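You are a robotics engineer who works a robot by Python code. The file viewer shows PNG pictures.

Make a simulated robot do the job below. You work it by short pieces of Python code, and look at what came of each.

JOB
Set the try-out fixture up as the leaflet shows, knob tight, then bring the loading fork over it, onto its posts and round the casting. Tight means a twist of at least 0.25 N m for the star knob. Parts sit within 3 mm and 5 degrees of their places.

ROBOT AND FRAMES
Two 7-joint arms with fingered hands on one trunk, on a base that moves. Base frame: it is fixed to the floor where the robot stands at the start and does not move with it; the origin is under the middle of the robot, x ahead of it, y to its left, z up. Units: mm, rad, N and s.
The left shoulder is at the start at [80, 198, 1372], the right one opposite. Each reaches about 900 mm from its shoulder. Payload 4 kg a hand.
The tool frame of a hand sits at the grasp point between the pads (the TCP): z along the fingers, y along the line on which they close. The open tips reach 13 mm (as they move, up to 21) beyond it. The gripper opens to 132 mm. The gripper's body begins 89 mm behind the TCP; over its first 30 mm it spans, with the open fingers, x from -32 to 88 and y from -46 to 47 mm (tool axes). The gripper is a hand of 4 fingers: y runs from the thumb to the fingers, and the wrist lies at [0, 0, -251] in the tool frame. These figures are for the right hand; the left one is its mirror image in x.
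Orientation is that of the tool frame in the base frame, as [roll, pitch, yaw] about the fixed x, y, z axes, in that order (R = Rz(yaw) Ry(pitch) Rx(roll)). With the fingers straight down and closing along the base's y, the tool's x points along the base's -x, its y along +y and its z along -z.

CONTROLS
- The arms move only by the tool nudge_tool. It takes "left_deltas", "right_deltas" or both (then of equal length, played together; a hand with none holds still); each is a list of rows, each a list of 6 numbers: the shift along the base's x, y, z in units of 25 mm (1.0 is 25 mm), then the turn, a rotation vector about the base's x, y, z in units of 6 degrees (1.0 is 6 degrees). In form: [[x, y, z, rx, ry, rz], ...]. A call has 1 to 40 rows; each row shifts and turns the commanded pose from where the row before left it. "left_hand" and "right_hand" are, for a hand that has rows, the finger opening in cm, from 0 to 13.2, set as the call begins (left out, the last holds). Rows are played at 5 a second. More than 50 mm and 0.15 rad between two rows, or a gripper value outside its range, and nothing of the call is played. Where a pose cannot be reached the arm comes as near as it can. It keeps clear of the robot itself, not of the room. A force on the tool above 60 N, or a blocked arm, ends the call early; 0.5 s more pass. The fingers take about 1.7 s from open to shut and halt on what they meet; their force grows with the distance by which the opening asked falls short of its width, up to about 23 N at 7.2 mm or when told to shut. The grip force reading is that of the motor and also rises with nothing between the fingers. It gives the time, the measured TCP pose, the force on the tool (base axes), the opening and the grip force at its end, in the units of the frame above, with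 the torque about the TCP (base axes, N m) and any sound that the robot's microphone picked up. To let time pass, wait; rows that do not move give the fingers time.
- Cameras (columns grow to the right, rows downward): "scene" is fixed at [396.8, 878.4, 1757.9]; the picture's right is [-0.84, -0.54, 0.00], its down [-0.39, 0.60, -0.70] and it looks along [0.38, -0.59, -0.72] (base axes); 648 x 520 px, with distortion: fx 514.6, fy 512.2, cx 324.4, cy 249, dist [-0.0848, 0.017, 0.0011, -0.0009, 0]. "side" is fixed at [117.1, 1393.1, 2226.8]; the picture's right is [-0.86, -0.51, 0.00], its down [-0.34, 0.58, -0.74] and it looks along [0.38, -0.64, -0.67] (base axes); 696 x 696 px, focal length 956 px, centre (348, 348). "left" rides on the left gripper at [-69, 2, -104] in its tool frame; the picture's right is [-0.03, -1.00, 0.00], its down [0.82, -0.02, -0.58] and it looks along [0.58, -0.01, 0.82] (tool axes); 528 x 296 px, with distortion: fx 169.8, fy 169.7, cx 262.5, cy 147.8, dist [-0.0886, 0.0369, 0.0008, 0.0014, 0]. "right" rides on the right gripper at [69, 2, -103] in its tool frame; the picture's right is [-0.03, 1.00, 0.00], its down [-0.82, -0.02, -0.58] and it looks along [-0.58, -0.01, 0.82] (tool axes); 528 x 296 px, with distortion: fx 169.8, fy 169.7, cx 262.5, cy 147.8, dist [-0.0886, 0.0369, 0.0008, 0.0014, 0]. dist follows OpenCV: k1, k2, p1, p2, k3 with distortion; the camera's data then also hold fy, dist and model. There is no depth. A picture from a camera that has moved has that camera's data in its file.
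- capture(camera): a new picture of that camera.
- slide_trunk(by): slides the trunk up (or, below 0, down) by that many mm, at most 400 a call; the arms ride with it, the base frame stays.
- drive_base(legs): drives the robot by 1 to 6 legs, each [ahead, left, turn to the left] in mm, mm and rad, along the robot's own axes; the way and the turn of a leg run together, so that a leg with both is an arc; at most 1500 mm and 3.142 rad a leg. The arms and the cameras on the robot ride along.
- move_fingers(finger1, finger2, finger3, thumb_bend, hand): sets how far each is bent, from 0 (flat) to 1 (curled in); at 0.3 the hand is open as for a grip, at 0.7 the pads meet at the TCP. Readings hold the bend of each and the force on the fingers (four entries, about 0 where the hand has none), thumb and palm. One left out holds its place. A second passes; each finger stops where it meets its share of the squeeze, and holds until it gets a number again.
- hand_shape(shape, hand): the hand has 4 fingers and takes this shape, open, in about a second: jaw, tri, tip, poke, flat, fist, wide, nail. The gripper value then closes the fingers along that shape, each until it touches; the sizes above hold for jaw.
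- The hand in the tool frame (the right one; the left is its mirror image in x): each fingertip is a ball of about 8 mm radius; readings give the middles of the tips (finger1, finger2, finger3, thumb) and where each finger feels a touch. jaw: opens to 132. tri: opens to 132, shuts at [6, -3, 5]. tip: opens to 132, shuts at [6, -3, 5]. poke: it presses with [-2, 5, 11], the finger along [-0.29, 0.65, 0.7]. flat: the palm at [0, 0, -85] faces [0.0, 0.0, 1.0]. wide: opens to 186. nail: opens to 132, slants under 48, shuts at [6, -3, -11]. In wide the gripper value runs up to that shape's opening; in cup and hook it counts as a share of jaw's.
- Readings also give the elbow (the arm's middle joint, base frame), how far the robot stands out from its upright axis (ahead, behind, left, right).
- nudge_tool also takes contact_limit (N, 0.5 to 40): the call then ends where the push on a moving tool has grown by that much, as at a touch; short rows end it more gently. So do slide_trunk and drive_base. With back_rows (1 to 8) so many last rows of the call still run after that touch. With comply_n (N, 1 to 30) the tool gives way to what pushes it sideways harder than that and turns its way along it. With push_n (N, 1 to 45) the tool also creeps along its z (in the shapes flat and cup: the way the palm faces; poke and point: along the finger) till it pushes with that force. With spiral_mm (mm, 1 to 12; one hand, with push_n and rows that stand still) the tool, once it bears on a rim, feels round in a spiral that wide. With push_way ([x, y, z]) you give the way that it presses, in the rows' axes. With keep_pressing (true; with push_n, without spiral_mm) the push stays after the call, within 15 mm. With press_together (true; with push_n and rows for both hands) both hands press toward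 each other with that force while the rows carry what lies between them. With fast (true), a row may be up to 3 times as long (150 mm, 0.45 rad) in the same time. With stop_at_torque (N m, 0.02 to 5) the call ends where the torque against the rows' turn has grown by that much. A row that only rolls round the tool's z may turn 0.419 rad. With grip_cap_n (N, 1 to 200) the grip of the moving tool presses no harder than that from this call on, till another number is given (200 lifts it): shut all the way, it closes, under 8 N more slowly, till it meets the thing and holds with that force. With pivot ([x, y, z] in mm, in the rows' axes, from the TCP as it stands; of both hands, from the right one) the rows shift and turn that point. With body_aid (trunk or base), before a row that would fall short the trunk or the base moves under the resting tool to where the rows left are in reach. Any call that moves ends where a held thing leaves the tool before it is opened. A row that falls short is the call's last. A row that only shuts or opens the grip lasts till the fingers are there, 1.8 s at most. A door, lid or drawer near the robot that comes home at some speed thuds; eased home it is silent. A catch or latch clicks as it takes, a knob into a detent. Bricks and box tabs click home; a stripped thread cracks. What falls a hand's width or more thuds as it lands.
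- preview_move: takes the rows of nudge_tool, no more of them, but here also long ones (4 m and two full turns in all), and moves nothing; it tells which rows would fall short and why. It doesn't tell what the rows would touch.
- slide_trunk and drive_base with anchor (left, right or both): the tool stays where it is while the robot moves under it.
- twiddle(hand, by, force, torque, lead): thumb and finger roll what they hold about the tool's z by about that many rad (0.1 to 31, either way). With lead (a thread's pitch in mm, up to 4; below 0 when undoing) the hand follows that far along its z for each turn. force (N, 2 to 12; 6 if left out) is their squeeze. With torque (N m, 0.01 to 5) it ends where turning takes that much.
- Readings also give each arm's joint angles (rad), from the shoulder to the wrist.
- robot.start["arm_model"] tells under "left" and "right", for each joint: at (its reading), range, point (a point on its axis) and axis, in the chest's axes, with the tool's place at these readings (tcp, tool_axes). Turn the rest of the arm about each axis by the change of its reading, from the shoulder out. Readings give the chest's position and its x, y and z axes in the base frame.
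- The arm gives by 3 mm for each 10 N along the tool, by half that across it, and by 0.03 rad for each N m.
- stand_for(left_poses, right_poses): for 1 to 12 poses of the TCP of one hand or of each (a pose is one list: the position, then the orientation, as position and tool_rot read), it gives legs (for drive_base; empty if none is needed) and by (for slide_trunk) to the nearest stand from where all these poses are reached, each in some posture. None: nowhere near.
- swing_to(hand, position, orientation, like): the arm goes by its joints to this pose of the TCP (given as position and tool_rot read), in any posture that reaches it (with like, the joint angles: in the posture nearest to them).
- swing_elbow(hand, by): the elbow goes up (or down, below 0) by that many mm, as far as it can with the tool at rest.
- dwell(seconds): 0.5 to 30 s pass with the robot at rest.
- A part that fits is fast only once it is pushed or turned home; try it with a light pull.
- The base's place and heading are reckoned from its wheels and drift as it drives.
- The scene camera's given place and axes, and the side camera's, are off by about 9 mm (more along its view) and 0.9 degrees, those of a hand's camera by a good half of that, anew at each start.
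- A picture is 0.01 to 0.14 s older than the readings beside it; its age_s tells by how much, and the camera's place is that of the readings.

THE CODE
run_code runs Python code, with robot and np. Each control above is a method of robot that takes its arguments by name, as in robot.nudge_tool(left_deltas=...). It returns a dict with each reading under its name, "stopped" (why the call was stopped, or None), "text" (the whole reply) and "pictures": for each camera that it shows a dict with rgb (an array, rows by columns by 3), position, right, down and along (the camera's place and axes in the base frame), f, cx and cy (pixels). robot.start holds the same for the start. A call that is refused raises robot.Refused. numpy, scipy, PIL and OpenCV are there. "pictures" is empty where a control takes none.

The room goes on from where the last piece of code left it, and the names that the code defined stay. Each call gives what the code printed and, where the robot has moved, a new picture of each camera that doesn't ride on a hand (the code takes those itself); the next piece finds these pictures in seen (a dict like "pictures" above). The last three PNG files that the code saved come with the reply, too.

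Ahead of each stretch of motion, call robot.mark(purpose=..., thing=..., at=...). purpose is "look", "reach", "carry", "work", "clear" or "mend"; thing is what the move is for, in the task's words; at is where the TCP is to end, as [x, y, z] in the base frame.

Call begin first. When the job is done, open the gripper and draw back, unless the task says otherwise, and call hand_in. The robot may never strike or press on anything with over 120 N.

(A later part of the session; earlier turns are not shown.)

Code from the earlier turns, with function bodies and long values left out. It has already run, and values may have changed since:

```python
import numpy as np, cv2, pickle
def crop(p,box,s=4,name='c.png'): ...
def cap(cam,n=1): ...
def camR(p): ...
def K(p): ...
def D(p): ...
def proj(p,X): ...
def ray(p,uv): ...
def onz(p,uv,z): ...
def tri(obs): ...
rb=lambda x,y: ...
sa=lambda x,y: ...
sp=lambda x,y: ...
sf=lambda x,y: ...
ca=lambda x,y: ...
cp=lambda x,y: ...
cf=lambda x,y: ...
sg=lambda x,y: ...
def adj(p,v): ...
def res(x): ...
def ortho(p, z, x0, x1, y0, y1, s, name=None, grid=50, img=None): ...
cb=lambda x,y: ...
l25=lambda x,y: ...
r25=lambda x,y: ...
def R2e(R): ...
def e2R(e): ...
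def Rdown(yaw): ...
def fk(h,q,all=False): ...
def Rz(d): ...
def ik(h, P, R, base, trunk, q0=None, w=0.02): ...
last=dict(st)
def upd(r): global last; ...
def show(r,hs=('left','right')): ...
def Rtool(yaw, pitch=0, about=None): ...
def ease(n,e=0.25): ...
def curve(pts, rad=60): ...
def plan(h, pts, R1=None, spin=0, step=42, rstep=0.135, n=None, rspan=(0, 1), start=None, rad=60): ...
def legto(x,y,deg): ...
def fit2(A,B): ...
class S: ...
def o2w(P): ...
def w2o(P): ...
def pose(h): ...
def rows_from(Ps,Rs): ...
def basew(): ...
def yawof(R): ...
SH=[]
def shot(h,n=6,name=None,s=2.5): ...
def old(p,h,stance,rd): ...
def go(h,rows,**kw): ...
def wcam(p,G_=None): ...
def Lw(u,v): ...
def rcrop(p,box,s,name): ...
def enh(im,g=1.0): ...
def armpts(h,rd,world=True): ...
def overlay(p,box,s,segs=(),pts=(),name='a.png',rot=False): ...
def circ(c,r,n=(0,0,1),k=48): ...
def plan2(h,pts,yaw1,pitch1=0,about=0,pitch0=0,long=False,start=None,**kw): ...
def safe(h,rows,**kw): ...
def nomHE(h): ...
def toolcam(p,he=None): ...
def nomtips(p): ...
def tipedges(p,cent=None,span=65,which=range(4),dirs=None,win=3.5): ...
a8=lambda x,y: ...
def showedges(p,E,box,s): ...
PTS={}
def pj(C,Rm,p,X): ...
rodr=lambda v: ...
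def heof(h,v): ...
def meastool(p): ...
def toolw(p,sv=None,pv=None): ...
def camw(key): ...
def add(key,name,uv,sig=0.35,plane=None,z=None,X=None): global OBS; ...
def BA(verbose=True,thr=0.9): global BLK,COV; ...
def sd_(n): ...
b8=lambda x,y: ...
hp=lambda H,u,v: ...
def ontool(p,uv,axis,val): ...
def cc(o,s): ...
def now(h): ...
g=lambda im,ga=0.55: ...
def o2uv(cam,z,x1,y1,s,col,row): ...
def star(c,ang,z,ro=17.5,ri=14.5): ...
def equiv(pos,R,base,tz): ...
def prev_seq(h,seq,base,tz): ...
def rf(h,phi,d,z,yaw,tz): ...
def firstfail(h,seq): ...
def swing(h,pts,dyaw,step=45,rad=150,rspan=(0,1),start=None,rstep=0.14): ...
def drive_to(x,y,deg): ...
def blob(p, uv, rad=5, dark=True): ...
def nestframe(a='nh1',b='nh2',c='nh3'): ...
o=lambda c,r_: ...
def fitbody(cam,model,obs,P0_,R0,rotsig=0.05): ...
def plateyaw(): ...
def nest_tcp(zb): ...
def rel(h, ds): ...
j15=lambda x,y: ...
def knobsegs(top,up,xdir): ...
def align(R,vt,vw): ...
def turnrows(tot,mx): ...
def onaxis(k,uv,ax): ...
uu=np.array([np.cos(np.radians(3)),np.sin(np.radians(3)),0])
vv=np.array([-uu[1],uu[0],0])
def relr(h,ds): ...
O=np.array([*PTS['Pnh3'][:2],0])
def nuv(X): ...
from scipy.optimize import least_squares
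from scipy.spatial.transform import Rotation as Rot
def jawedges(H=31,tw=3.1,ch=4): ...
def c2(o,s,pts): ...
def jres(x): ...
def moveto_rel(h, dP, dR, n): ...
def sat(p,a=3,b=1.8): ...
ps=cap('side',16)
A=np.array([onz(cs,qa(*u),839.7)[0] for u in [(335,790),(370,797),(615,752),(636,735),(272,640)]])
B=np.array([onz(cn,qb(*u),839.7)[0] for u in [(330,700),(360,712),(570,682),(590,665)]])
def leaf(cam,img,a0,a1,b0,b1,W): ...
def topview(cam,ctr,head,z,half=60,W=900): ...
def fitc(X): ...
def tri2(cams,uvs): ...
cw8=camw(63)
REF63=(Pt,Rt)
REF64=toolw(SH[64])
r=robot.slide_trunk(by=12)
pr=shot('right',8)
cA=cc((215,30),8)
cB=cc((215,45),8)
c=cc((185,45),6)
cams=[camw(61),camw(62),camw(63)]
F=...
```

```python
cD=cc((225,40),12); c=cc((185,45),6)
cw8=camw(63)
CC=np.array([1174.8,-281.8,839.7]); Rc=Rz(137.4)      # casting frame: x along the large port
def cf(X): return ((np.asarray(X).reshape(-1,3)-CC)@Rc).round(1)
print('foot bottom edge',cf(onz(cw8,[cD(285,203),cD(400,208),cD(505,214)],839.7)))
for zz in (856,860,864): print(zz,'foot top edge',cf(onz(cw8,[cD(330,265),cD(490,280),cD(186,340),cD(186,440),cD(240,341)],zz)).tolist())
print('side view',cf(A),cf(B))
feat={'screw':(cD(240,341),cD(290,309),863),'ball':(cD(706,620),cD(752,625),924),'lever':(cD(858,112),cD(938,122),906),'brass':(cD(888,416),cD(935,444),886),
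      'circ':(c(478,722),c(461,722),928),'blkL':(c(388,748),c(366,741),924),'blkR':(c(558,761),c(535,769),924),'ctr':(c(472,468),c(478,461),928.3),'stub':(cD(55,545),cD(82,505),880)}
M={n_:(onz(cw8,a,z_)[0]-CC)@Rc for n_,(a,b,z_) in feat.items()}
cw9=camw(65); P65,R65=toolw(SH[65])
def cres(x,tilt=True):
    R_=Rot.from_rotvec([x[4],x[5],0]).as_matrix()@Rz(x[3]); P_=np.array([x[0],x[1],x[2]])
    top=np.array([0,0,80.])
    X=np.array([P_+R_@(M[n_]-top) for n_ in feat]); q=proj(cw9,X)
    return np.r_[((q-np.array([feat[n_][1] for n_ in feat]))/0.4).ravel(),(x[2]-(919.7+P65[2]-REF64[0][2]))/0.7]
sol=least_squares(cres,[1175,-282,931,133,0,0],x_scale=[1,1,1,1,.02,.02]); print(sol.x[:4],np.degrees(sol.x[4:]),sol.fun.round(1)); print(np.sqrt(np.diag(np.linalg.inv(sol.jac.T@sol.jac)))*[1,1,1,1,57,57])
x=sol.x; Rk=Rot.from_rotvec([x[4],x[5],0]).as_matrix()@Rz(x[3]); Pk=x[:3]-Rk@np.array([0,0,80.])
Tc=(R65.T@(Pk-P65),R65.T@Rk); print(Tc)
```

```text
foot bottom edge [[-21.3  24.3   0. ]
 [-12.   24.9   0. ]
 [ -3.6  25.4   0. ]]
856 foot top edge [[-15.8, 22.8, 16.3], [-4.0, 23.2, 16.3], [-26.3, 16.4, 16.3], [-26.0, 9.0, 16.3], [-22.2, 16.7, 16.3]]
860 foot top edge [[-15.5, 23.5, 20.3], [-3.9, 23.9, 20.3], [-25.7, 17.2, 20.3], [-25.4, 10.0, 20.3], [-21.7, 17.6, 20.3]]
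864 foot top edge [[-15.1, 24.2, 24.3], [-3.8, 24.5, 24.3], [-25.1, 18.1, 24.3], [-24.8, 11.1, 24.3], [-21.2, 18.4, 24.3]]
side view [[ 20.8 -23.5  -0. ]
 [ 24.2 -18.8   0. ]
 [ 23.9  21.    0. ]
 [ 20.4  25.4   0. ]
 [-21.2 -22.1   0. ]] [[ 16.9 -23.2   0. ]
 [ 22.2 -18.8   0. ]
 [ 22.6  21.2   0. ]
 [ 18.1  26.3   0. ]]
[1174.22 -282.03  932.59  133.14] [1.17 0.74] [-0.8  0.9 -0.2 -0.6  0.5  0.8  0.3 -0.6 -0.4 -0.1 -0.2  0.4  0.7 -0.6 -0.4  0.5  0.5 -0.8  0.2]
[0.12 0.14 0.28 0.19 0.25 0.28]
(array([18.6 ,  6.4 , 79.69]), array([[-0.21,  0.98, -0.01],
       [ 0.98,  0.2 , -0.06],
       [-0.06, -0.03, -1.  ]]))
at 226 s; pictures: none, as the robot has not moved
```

```python
print(nuv(PTS['hA']),nuv(PTS['hB']))
Cn=O+57.7*uu-0.0*vv; Cn[2]=887.5
Rdes=Rz(3.0)@Tc[1].T; Pdes=Cn-Rdes@Tc[0]; print(Pdes,yawof(Rdes),Rdes[:,2])
r=robot.slide_trunk(by=175); upd(r); print(r['stopped'],pose('right')[0],last['chest position'])
pts=[np.array([930,-215,1085.]),np.array([825,-60,1045.]),Pdes+[0,0,38]]
rows=plan('right',pts,R1=Rdes,step=30,rstep=0.12,rad=80,rspan=(0,0.92))
print(len(rows),np.round(np.array(rows)[:,5]*6,1))
pv=robot.preview_move(right_deltas=[list(map(float,x)) for x in rows+rel('right',[[0,0,-38]])]); print(pv['text'])
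print(last['right_finger forces'],last['right_fingertips'])
```

```text
[ 57.4 150.4 859.7] [ 57.4 240.3 859.6]
[772.18  38.79 967.68] -75.10817259540822 [-0.06 -0.03 -1.  ]
None [1185.89 -270.22 1106.1 ] [307.4, -164.5, 1384.5]
26 [-1.5 -2.5 -3.5 -4.6 -5.6 -6.6 -6.6 -6.6 -6.6 -6.6 -6.6 -6.6 -6.6 -6.6 -6.6 -6.6 -6.6 -6.6 -6.6 -6.6 -6.6 -5.6 -0.8  0.   0.   0. ]
right hand would fall short: row 12, 13, 14, 15, 16 (row 12: joint 3, 6 at its end (1 is at the shoulder); short by 9.0 mm and 0.035 rad; another posture of the arm reaches the last pose; with body_aid the robot looks for a place from which the rows are in reach)
right fingertips at the last pose, as now bent (base frame): [[757.0, 82.0, 962.0], [761.0, 45.0, 964.0], [724.0, 34.0, 966.0], [701.0, 66.0, 966.0]]
[20.4, 20.4, 19.1, 0.1, 21.4, 0.1] [[17.8, 27.2, 5.4], [-18.1, 19.6, 4.8], [-18.7, -18.8, 5.2], [18.9, -31.7, 5.1]]
at 229 s; pictures: scene, side
```

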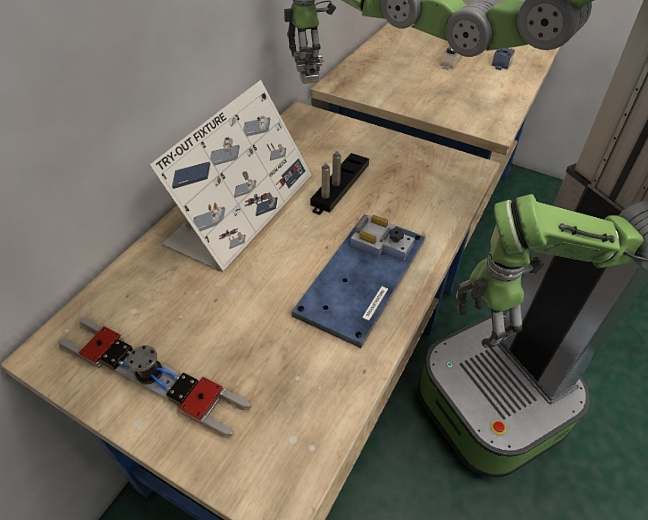

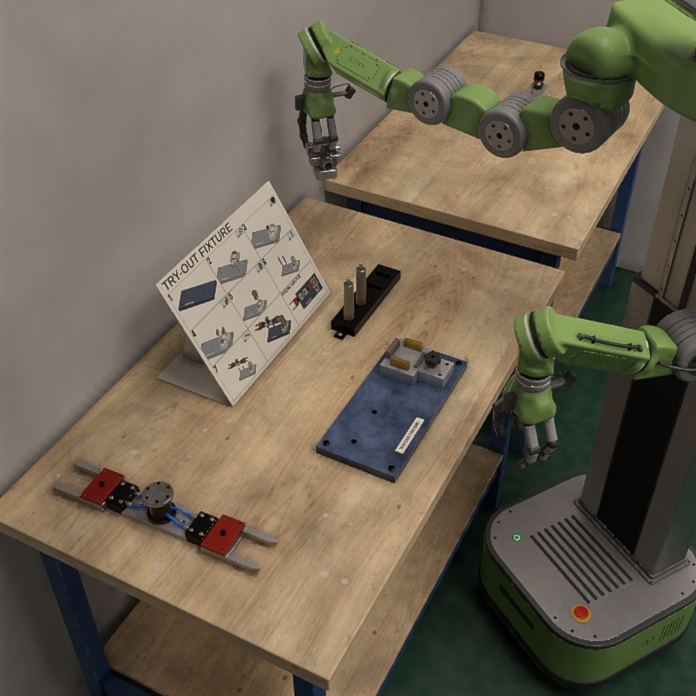

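```python
def pvw(h,rows):
    t=robot.preview_move(**{h+'_deltas':[list(map(float,x)) for x in rows]})['text']; return t.split('\n')[0]
cands={'low':[np.array([960,-235,1000.]),np.array([855,-135,985.]),np.array([815,-45,1000.]),Pdes+[0,0,36]],
       'mid':[np.array([950,-225,1020.]),np.array([860,-110,1005.]),Pdes+[0,0,36]],
       'over':[np.array([985,-90,1090.]),np.array([880,20,1050.]),Pdes+[0,0,36]]}
for nm,pts in cands.items():
    rows=plan('right',pts,R1=Rdes,step=30,rstep=0.12,rad=70,rspan=(0,0.92))
    print(nm,len(rows),pvw('right',rows+rel('right',[[0,0,-36]])))
```

```text
low 26 every row is in reach
mid 26 every row is in reach
over 26 every row is in reach
at 229 s; pictures: scene, side
```

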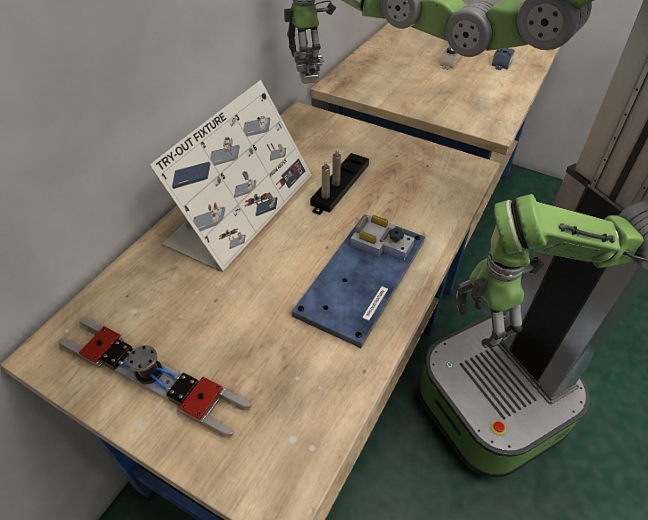

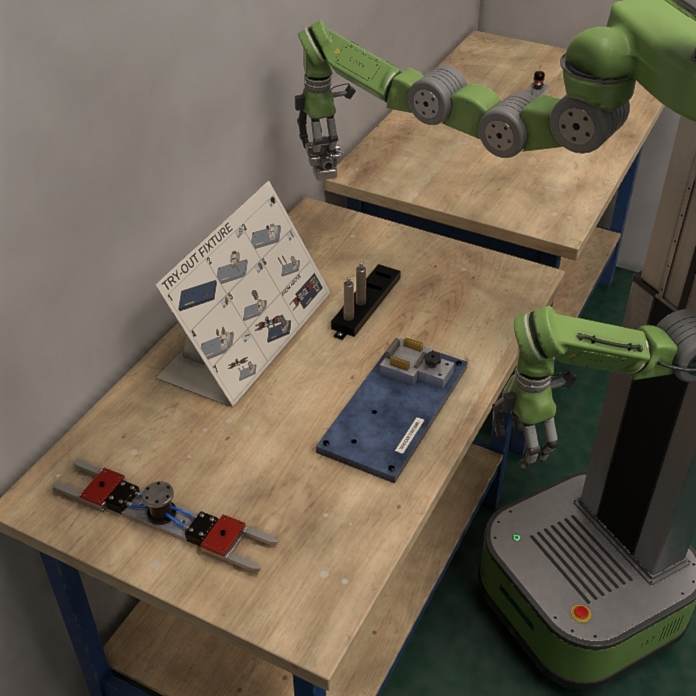

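```python
pts=[np.array([950,-235,1020.]),np.array([845,-120,1003.]),Pdes+[0,0,36]]
rows=plan('right',pts,R1=Rdes,step=30,rstep=0.12,rad=70,rspan=(0,0.92))
r=safe('right',rows)
print(last['right_finger forces'],last['right_fingertips'])
pr=shot('right',8,'a.png'); crop(pr,(185,25,345,180),6,'b.png')
ps=cap('side',10); crop(ps,(370,290,460,390),10,'c.png')
```

```text
right hand would fall short: row 17, 18, 19 (row 17: the arm would meet the robot's body; short by 5.0 mm and 0.017 rad; another posture of the arm reaches the last pose; with body_aid the robot looks for a place from which the rows are in reach)
right fingertips at the last pose, as now bent (base frame): [[757.0, 81.0, 998.0], [761.0, 45.0, 1000.0], [724.0, 34.0, 1002.0], [701.0, 66.0, 1002.0]]
Traceback (most recent call last):
  File "code133", line 3, in <module>
    r=safe('right',rows)
  File "code22", line 11, in safe
    if 'every row is in reach' not in pv['text']: print(pv['text']); raise SystemExit('not in reach')
                                                                     ^^^^^^^^^^^^^^^^^^^^^^^^^^^^^^^^
SystemExit: not in reach
at 229 s; pictures: scene, side
```

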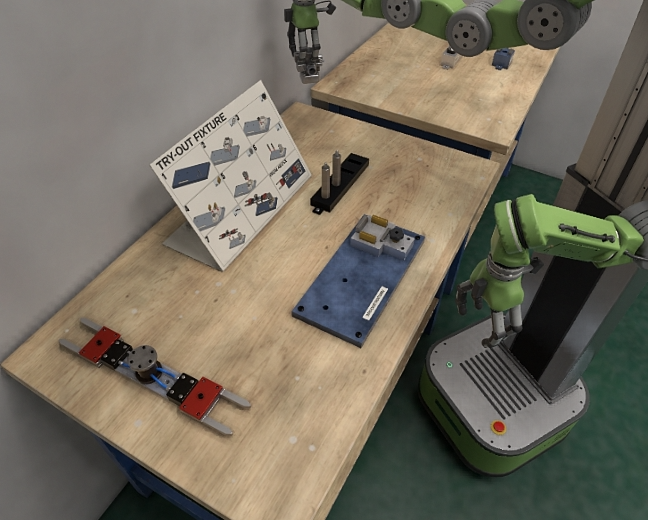

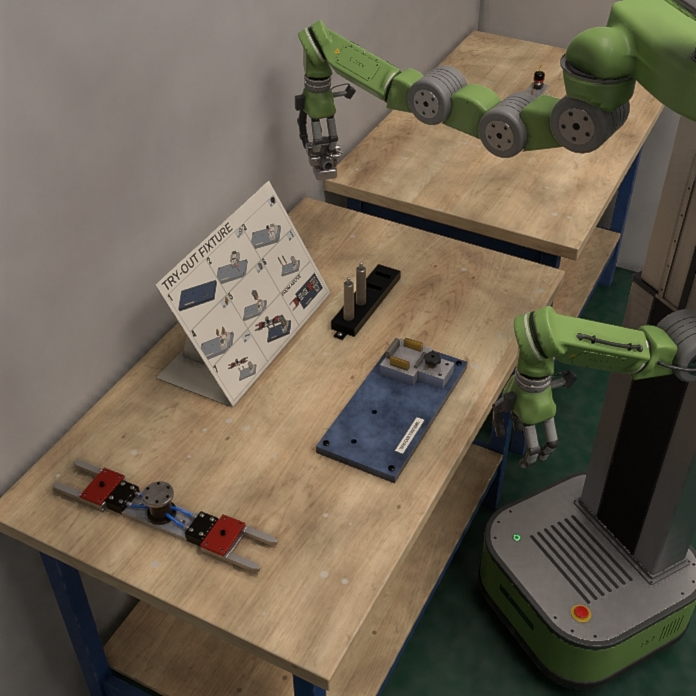

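```python
pts=[np.array([990,-85,1100.]),np.array([880,35,1075.]),Pdes+[0,0,36]]
rows=plan('right',pts,R1=Rdes,step=30,rstep=0.12,rad=70,rspan=(0,0.92))
t=pvw('right',rows); print(t)
path=pose('right')[0]+np.cumsum(np.array(rows)[:,:3]*25,0)
print([(int(min(np.linalg.norm(p[:2]-PTS[n_][:2]) for n_ in ('post1','post2'))),int(p[2]-81)) for p in path])
if 'every row' in t:
    r=go('right',rows)
    print(last['right_finger forces'],last['right_fingertips'])
    pr=shot('right',8,'a.png'); crop(pr,(185,25,345,180),6,'b.png')
    ps=cap('side',10); crop(ps,(370,290,460,390),10,'c.png')
```

```text
every row is in reach
[(294, 1024), (284, 1024), (270, 1024), (252, 1024), (230, 1023), (204, 1022), (178, 1022), (152, 1021), (126, 1021), (100, 1020), (75, 1019), (49, 1018), (25, 1015), (13, 1013), (30, 1009), (28, 1005), (45, 1001), (68, 994), (92, 985), (115, 974), (137, 960), (155, 948), (169, 939), (180, 931), (188, 925), (193, 922)]
stopped: None | clock 235.0
right pos [ 735.    57.3 1004. ] rot [-176.07    0.97  106.34] F [0.1, -0.1, -1.7] T [-0.04, 0.02, 0.01] w 35.1 g 22.8
   q [0.232, -0.56, 1.328, 1.216, 1.906, 2.822, 2.436] elbow [551.2, -152.4, 1167.2]
base [303.3, -167.5, 1.061] chest [304.8, -163.4, 1404.5]
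TEXT: right joints allow a turn about the tool's z of: [0.524, -0.698]
world [ 769.6    39.87 1004.  ] yaw -75.09 z-axis [-0.0619, -0.034, -0.9975]
[19.9, 20.5, 20.9, 0.0, 23.6, 0.0] [[17.7, 25.7, 4.0], [-18.5, 19.1, 4.4], [-18.2, -19.3, 4.6], [17.5, -25.7, 3.3]]
shot 66
at 235 s; pictures: scene, side, a.png, b.png, c.png
```

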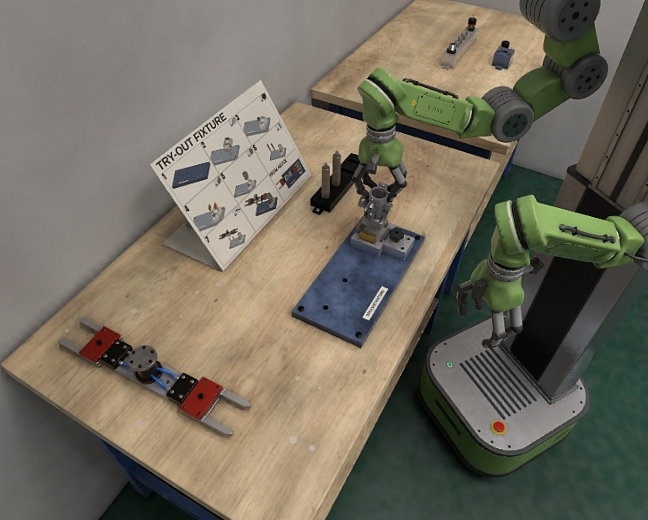

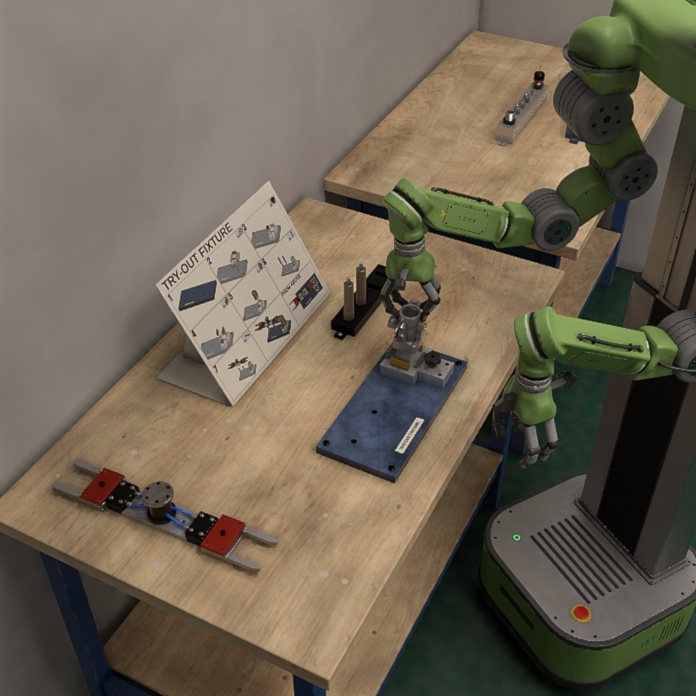

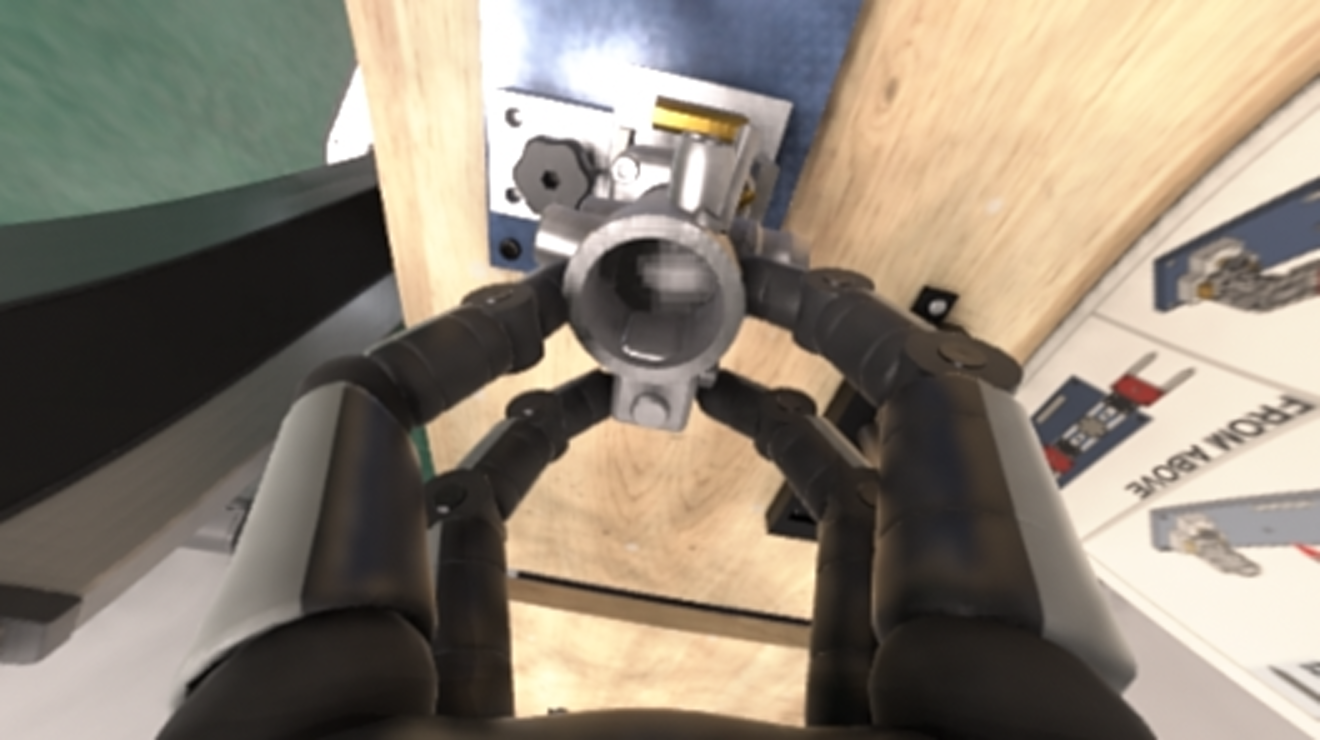

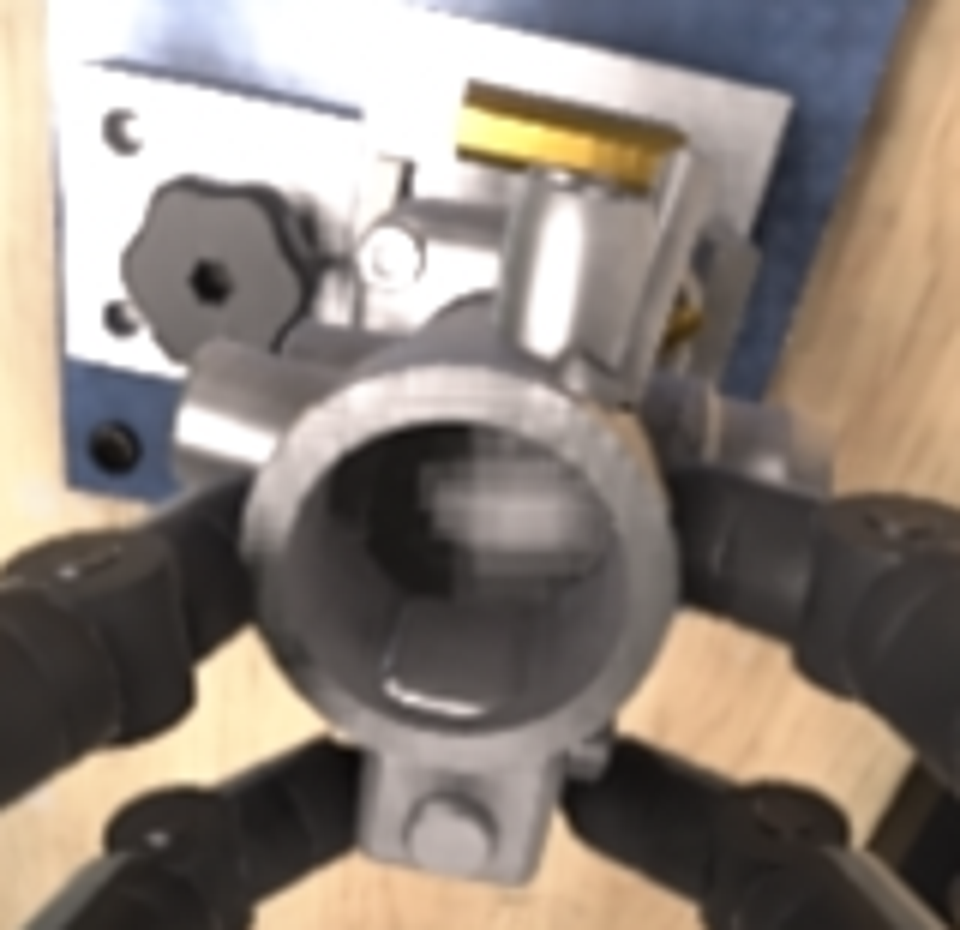

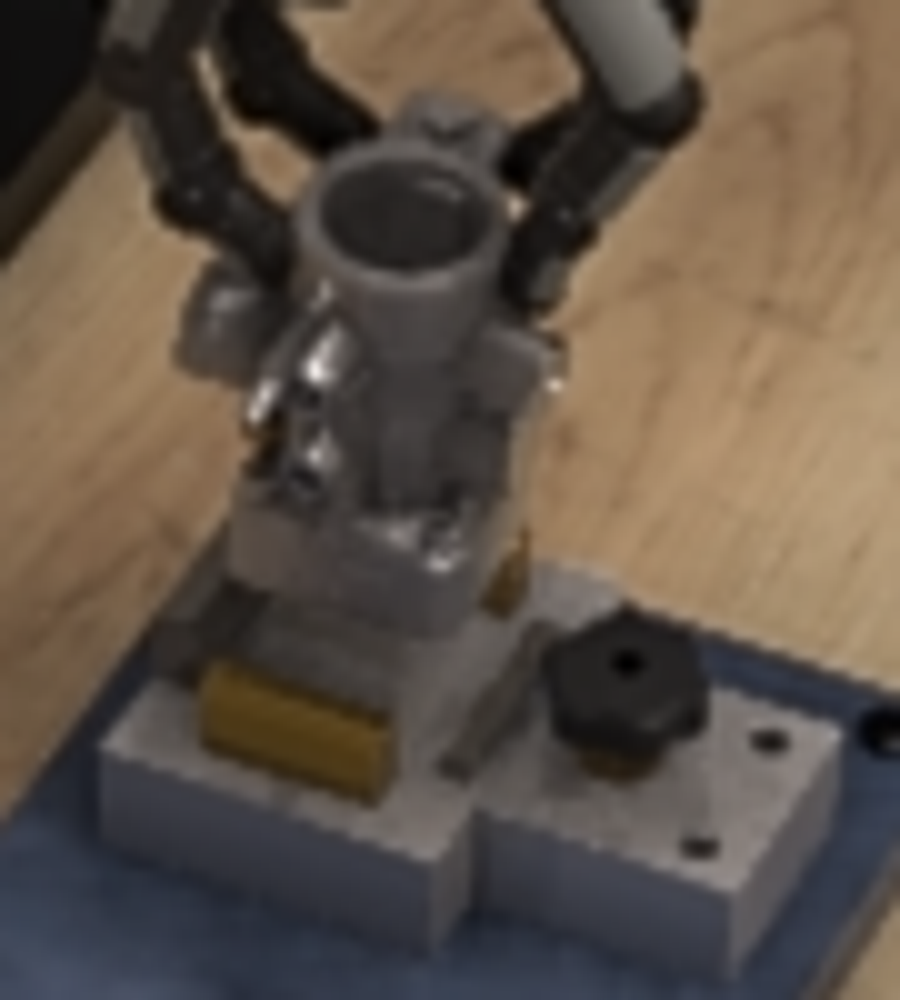

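```python
k=66; c=cc((185,25),6); qs=cc((370,290),10)
add(k,'Pnw3',c(792,98),0.4); add(k,'PnsB4',c(685,131),0.6); add(k,'PnsB3',c(468,82),0.6); add(k,'b4',c(113,446),0.6); add(k,'pc4',c(70,487),0.6)
add(k,'Pnh1',c(124,131),0.6)
BA(False)
Pt,Rt=toolw(SH[66]); print(Pt,yawof(Rt)); cw=camw(66); cs=camw('side')
# check of the side camera on the nest
print('side chk',proj(cs,np.array([PTS[n_] for n_ in ('Pnw3','Pnw2','Pnh1','Pnh2')])).round(1).tolist(),[np.round(qs(*u),1).tolist() for u in [(100,745),(433,860),(700,848),(770,741)]])
OB=[(cw,'ctr',c(462,570),.4),(cw,'circ',c(448,838),.5),(cw,'blkL',c(360,858),.5),(cw,'blkR',c(528,884),.5),(cw,'screw',c(393,257),.4),(cw,'brass',c(695,318),.8),(cw,'lever',c(697,148),.8),
    (cs,'ctr',qs(403,212),.5),(cs,'screw',qs(438,545),.8),(cs,'circ',qs(445,118),.8)]
def cres2(x):
    R_=Rot.from_rotvec(x[3:6]).as_matrix(); o=[]
    for cam,n_,uv,sg in OB: o+=list((proj(cam,(x[:3]+R_@M[n_])[None])[0]-uv)/sg)
    e=np.array([[-20,24.5,0],[20,24.5,0]])@R_.T+x[:3]; q=proj(cs,e); t=q[1]-q[0]; t/=np.linalg.norm(t)
    for u in [(255,588),(420,633)]:
        d=np.array(qs(*u))-q[0]; o.append((t[0]*d[1]-t[1]*d[0])/0.7)
    return np.array(o)
sol=least_squares(cres2,np.r_[Pt+Rt@Tc[0],0,0,0.05],x_scale=[1,1,1,.02,.02,.02]); print(sol.fun.round(1)); print(np.sqrt(np.diag(np.linalg.inv(sol.jac.T@sol.jac)))*[1,1,1,57,57,57])
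Pk=sol.x[:3]; Rk=Rot.from_rotvec(sol.x[3:]).as_matrix(); print(nuv(Pk),Rot.from_matrix(Rk).as_euler('xyz',degrees=True))
def castsegs(P_,R_):
    S=[]
    fp=np.array([[-25.5,-23.5],[24,-23.5],[24,24.8],[-25.5,24.8],[-25.5,-23.5]])
    for z_ in (0,20): S+= [np.c_[fp[i:i+2],[z_,z_]] for i in range(4)]
    th=np.linspace(0,2*np.pi,25); S+=[np.c_[22*np.cos(th[i:i+2]),22*np.sin(th[i:i+2]),[88.6,88.6]] for i in range(24)]
    return [s_@R_.T+P_ for s_ in S]
cw2=dict(cw); cw2['rgb']=pr['rgb']; cs2=dict(cs); cs2['rgb']=ps['rgb']
overlay(cw2,(185,25,345,180),6,castsegs(Pk,Rk),name='a.png'); overlay(cs2,(370,290,460,390),10,castsegs(Pk,Rk),name='b.png')
```

```text
[ 769.89   40.16 1004.93] -75.01349443288206
side chk [[379.8, 364.3], [412.9, 375.8], [439.6, 374.0], [446.5, 363.4]] [[379.6, 364.0], [412.8, 375.6], [439.6, 374.4], [446.6, 363.6]]
[-0.3  0.3  0.5 -0.5 -0.6 -0.2  0.3  0.9 -0.7  0.1  2.1 -0.8 -0.3  0.7 -0.6  2.2  0.6 -0.4  0.4 -0.2 -0.7  1.2]
[0.46 0.46 0.44 0.36 0.36 0.32]
[ 57.4  -1.  923.4] [-1.75 -2.3   3.79]
at 235 s; pictures: a.png, b.png
```

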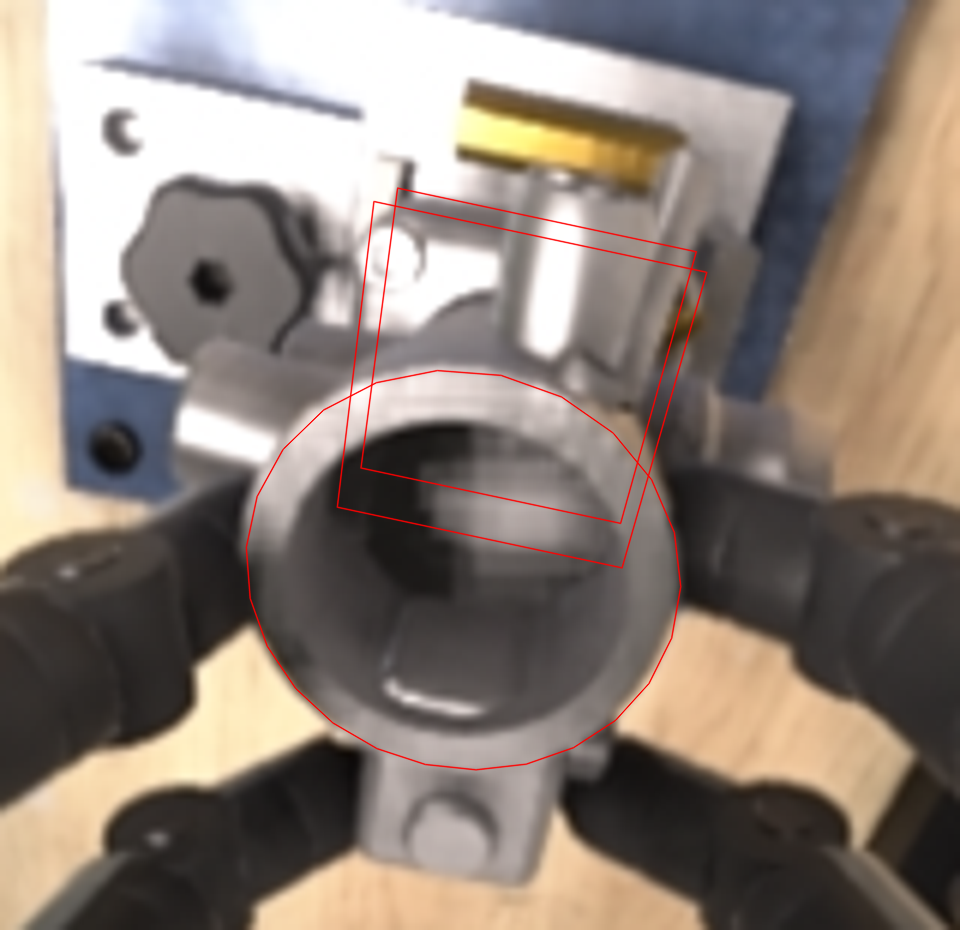

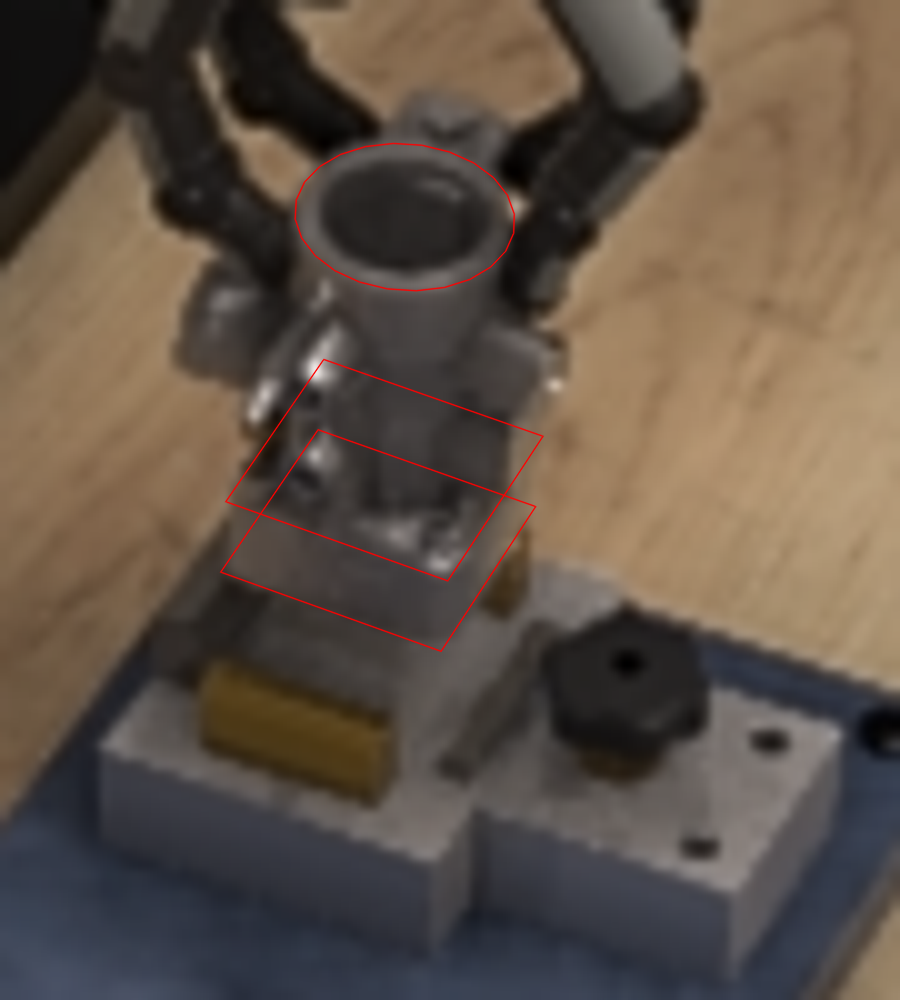

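```python
Tc=(Rt.T@(Pk-Pt),Rt.T@Rk)
Cn=O+57.8*uu-0.2*vv; Cn[2]=887.5
Rdes=Rz(3.0)@Tc[1].T; Pdes=Cn-Rdes@Tc[0]; print(Pdes,yawof(Rdes),Rdes[:,2])
rows=moveto_rel('right',Pdes+[0,0,23]-Pt,Rdes@Rt.T,4)
r=safe('right',rows)
pr=shot('right',8); crop(pr,(185,25,345,180),6,'b.png')
ps=cap('side',10); crop(ps,(370,290,460,390),10,'c.png')
print(pose('right')[0]-Pdes)
```

```text
[773.41  38.67 968.46] -75.77098260410926 [-0.1  -0.01 -0.99]
4 rows
stopped: None | clock 236.3
right pos [740.4  55.9 991.3] rot [-174.24   -1.38  105.65] F [0.0, 0.2, -2.4] T [0.01, 0.01, -0.02] w 35.1 g 22.9
   q [0.283, -0.538, 1.276, 1.197, 2.077, 2.691, 2.536] elbow [554.2, -155.5, 1166.2]
base [303.3, -167.5, 1.061] chest [304.0, -164.0, 1410.5]
TEXT: right joints allow a turn about the tool's z of: [0.524, -5.76]
world [775.03  38.4  991.3 ] yaw -75.77 z-axis [-0.1032, -0.0015, -0.9947]
shot 67
[ 1.63 -0.26 22.84]
at 236 s; pictures: scene, side, b.png, c.png
```

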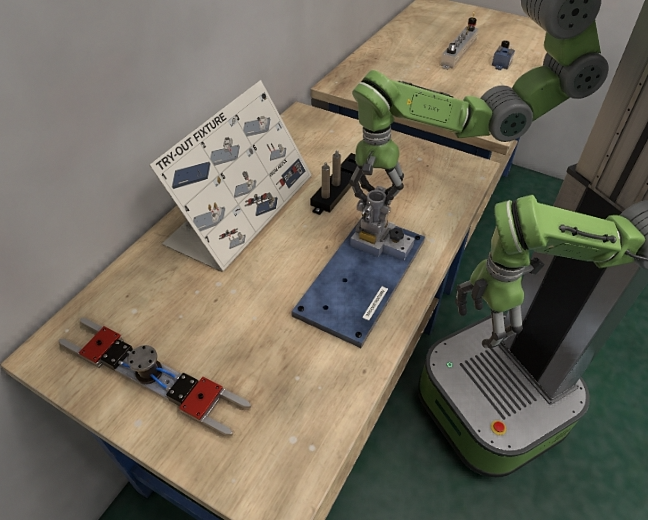

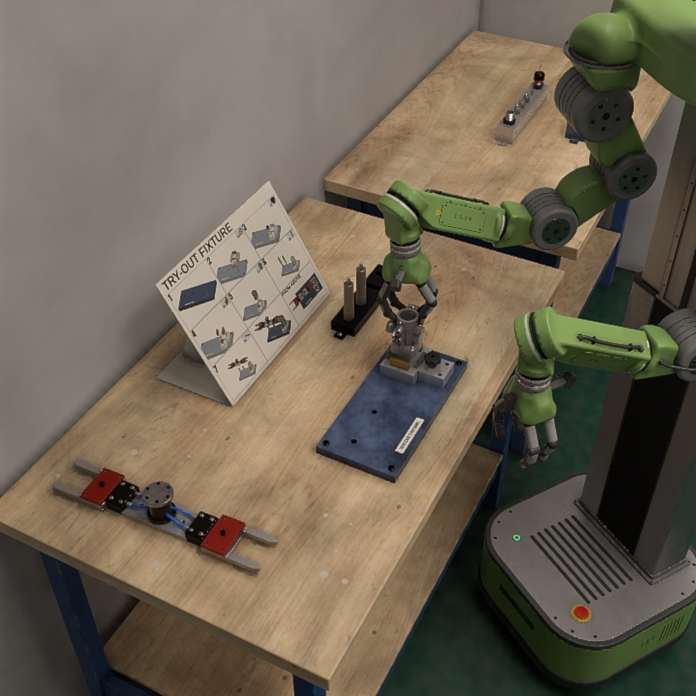

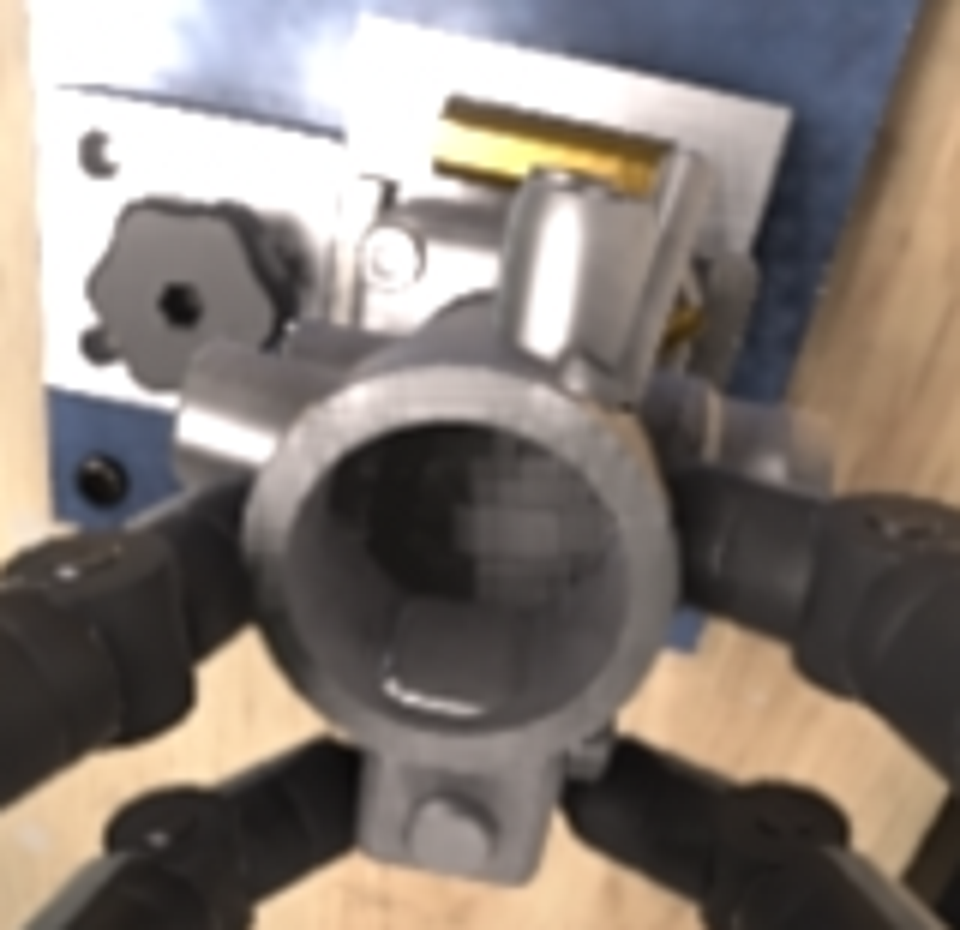

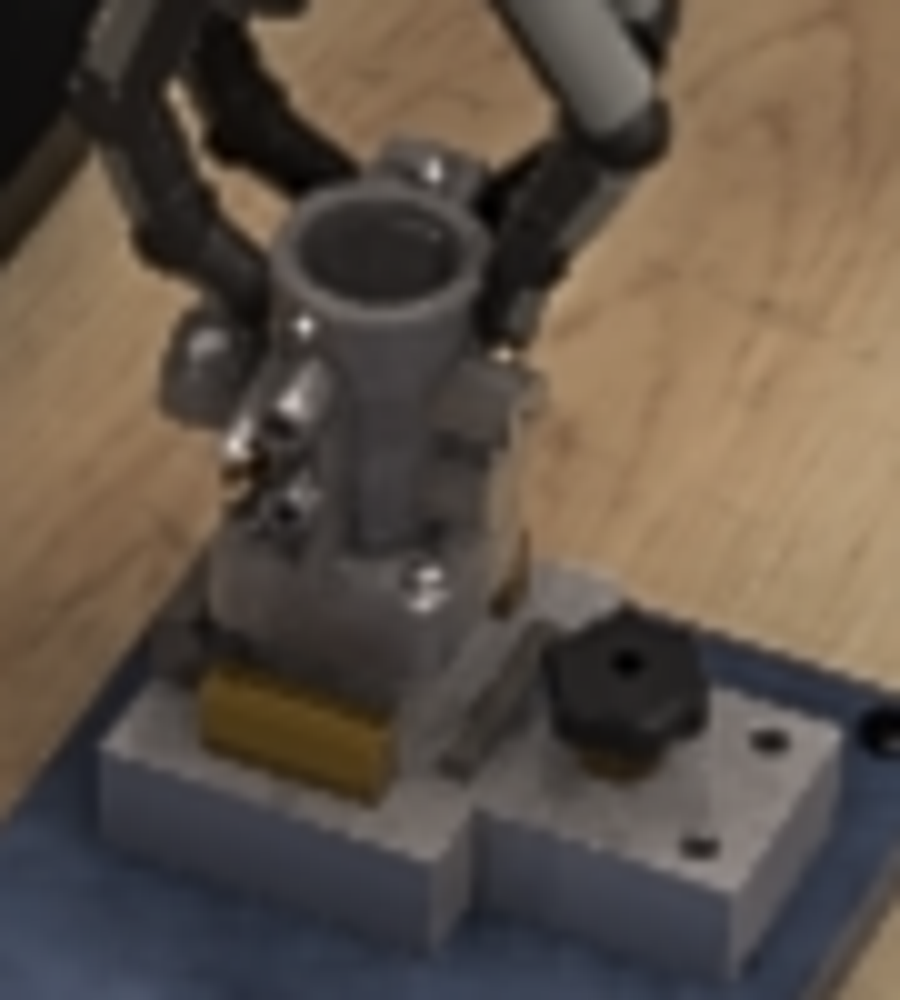

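```python
k=67; c=cc((185,25),6)
add(k,'Pnw3',c(793,108),0.4); add(k,'PnsB3',c(448,95),0.6); add(k,'b4',c(101,480),0.6); add(k,'pc4',c(57,522),0.6); add(k,'Pnh1',c(102,153),0.6); add(k,'Pnw2',c(360,14),0.6); add(k,'pc3',c(695,654),0.7)
BA(False)
Pt,Rt=toolw(SH[67]); Pk=Pt+Rt@Tc[0]; Rk=Rt@Tc[1]; print(nuv(Pk),Rot.from_matrix(Rk).as_euler('xyz',degrees=True),nuv(Pk+Rk@M['ctr']))
print('side pred',proj(camw('side'),(Pk+Rk@M['ctr'])[None]),qs(380,250))
d=Cn-Pk; print(d)
rows=relr('right',[[d[0]*.6,d[1]*.6,-2],[d[0]*.4,d[1]*.4,-3]]+[[0,0,-4]]*6)
if abs(d[0])<4 and abs(d[1])<4:
    r=go('right',rows,contact_limit=6)
    pr=shot('right',8); crop(pr,(185,25,345,180),6,'b.png')
    ps=cap('side',10); crop(ps,(370,290,460,390),10,'c.png')
    print(pose('right')[0]-Pdes)
```

```text
[ 59.6  -0.1 910.5] [ 0.25 -0.07  2.97] [ 59.4   1.9 999.1]
side pred [[407.21 315.31]] (407.55, 314.55)
[ -1.78  -0.22 -23.03]
stopped: stopped in row 8 (right hand): the force on the tool changed by as much as was asked; the commanded pose now lies on the row's line, as far along as the tool got | clock 238.4
right pos [738.8  55.8 969.9] rot [-174.41   -1.43  105.54] F [0.2, -0.1, -1.6] T [0.02, -0.04, -0.05] w 34.7 g 23.0
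   q [0.279, -0.497, 1.154, 1.255, 2.135, 2.621, 2.595] elbow [550.4, -156.2, 1151.5]
base [303.3, -167.5, 1.061] chest [304.1, -163.8, 1410.3]
TEXT: right joints allow a turn about the tool's z of: [0.524, -2.793] | stopped in row 8 (right hand): the force on the tool changed by as much as was asked; the commanded pose now lies on the row's line, as far along as the tool got
world [773.51  38.36 969.9 ] yaw -75.88 z-axis [-0.1006, 0.0004, -0.9949]
shot 68
[ 0.1  -0.31  1.44]
at 238 s; pictures: scene, side, b.png, c.png
```

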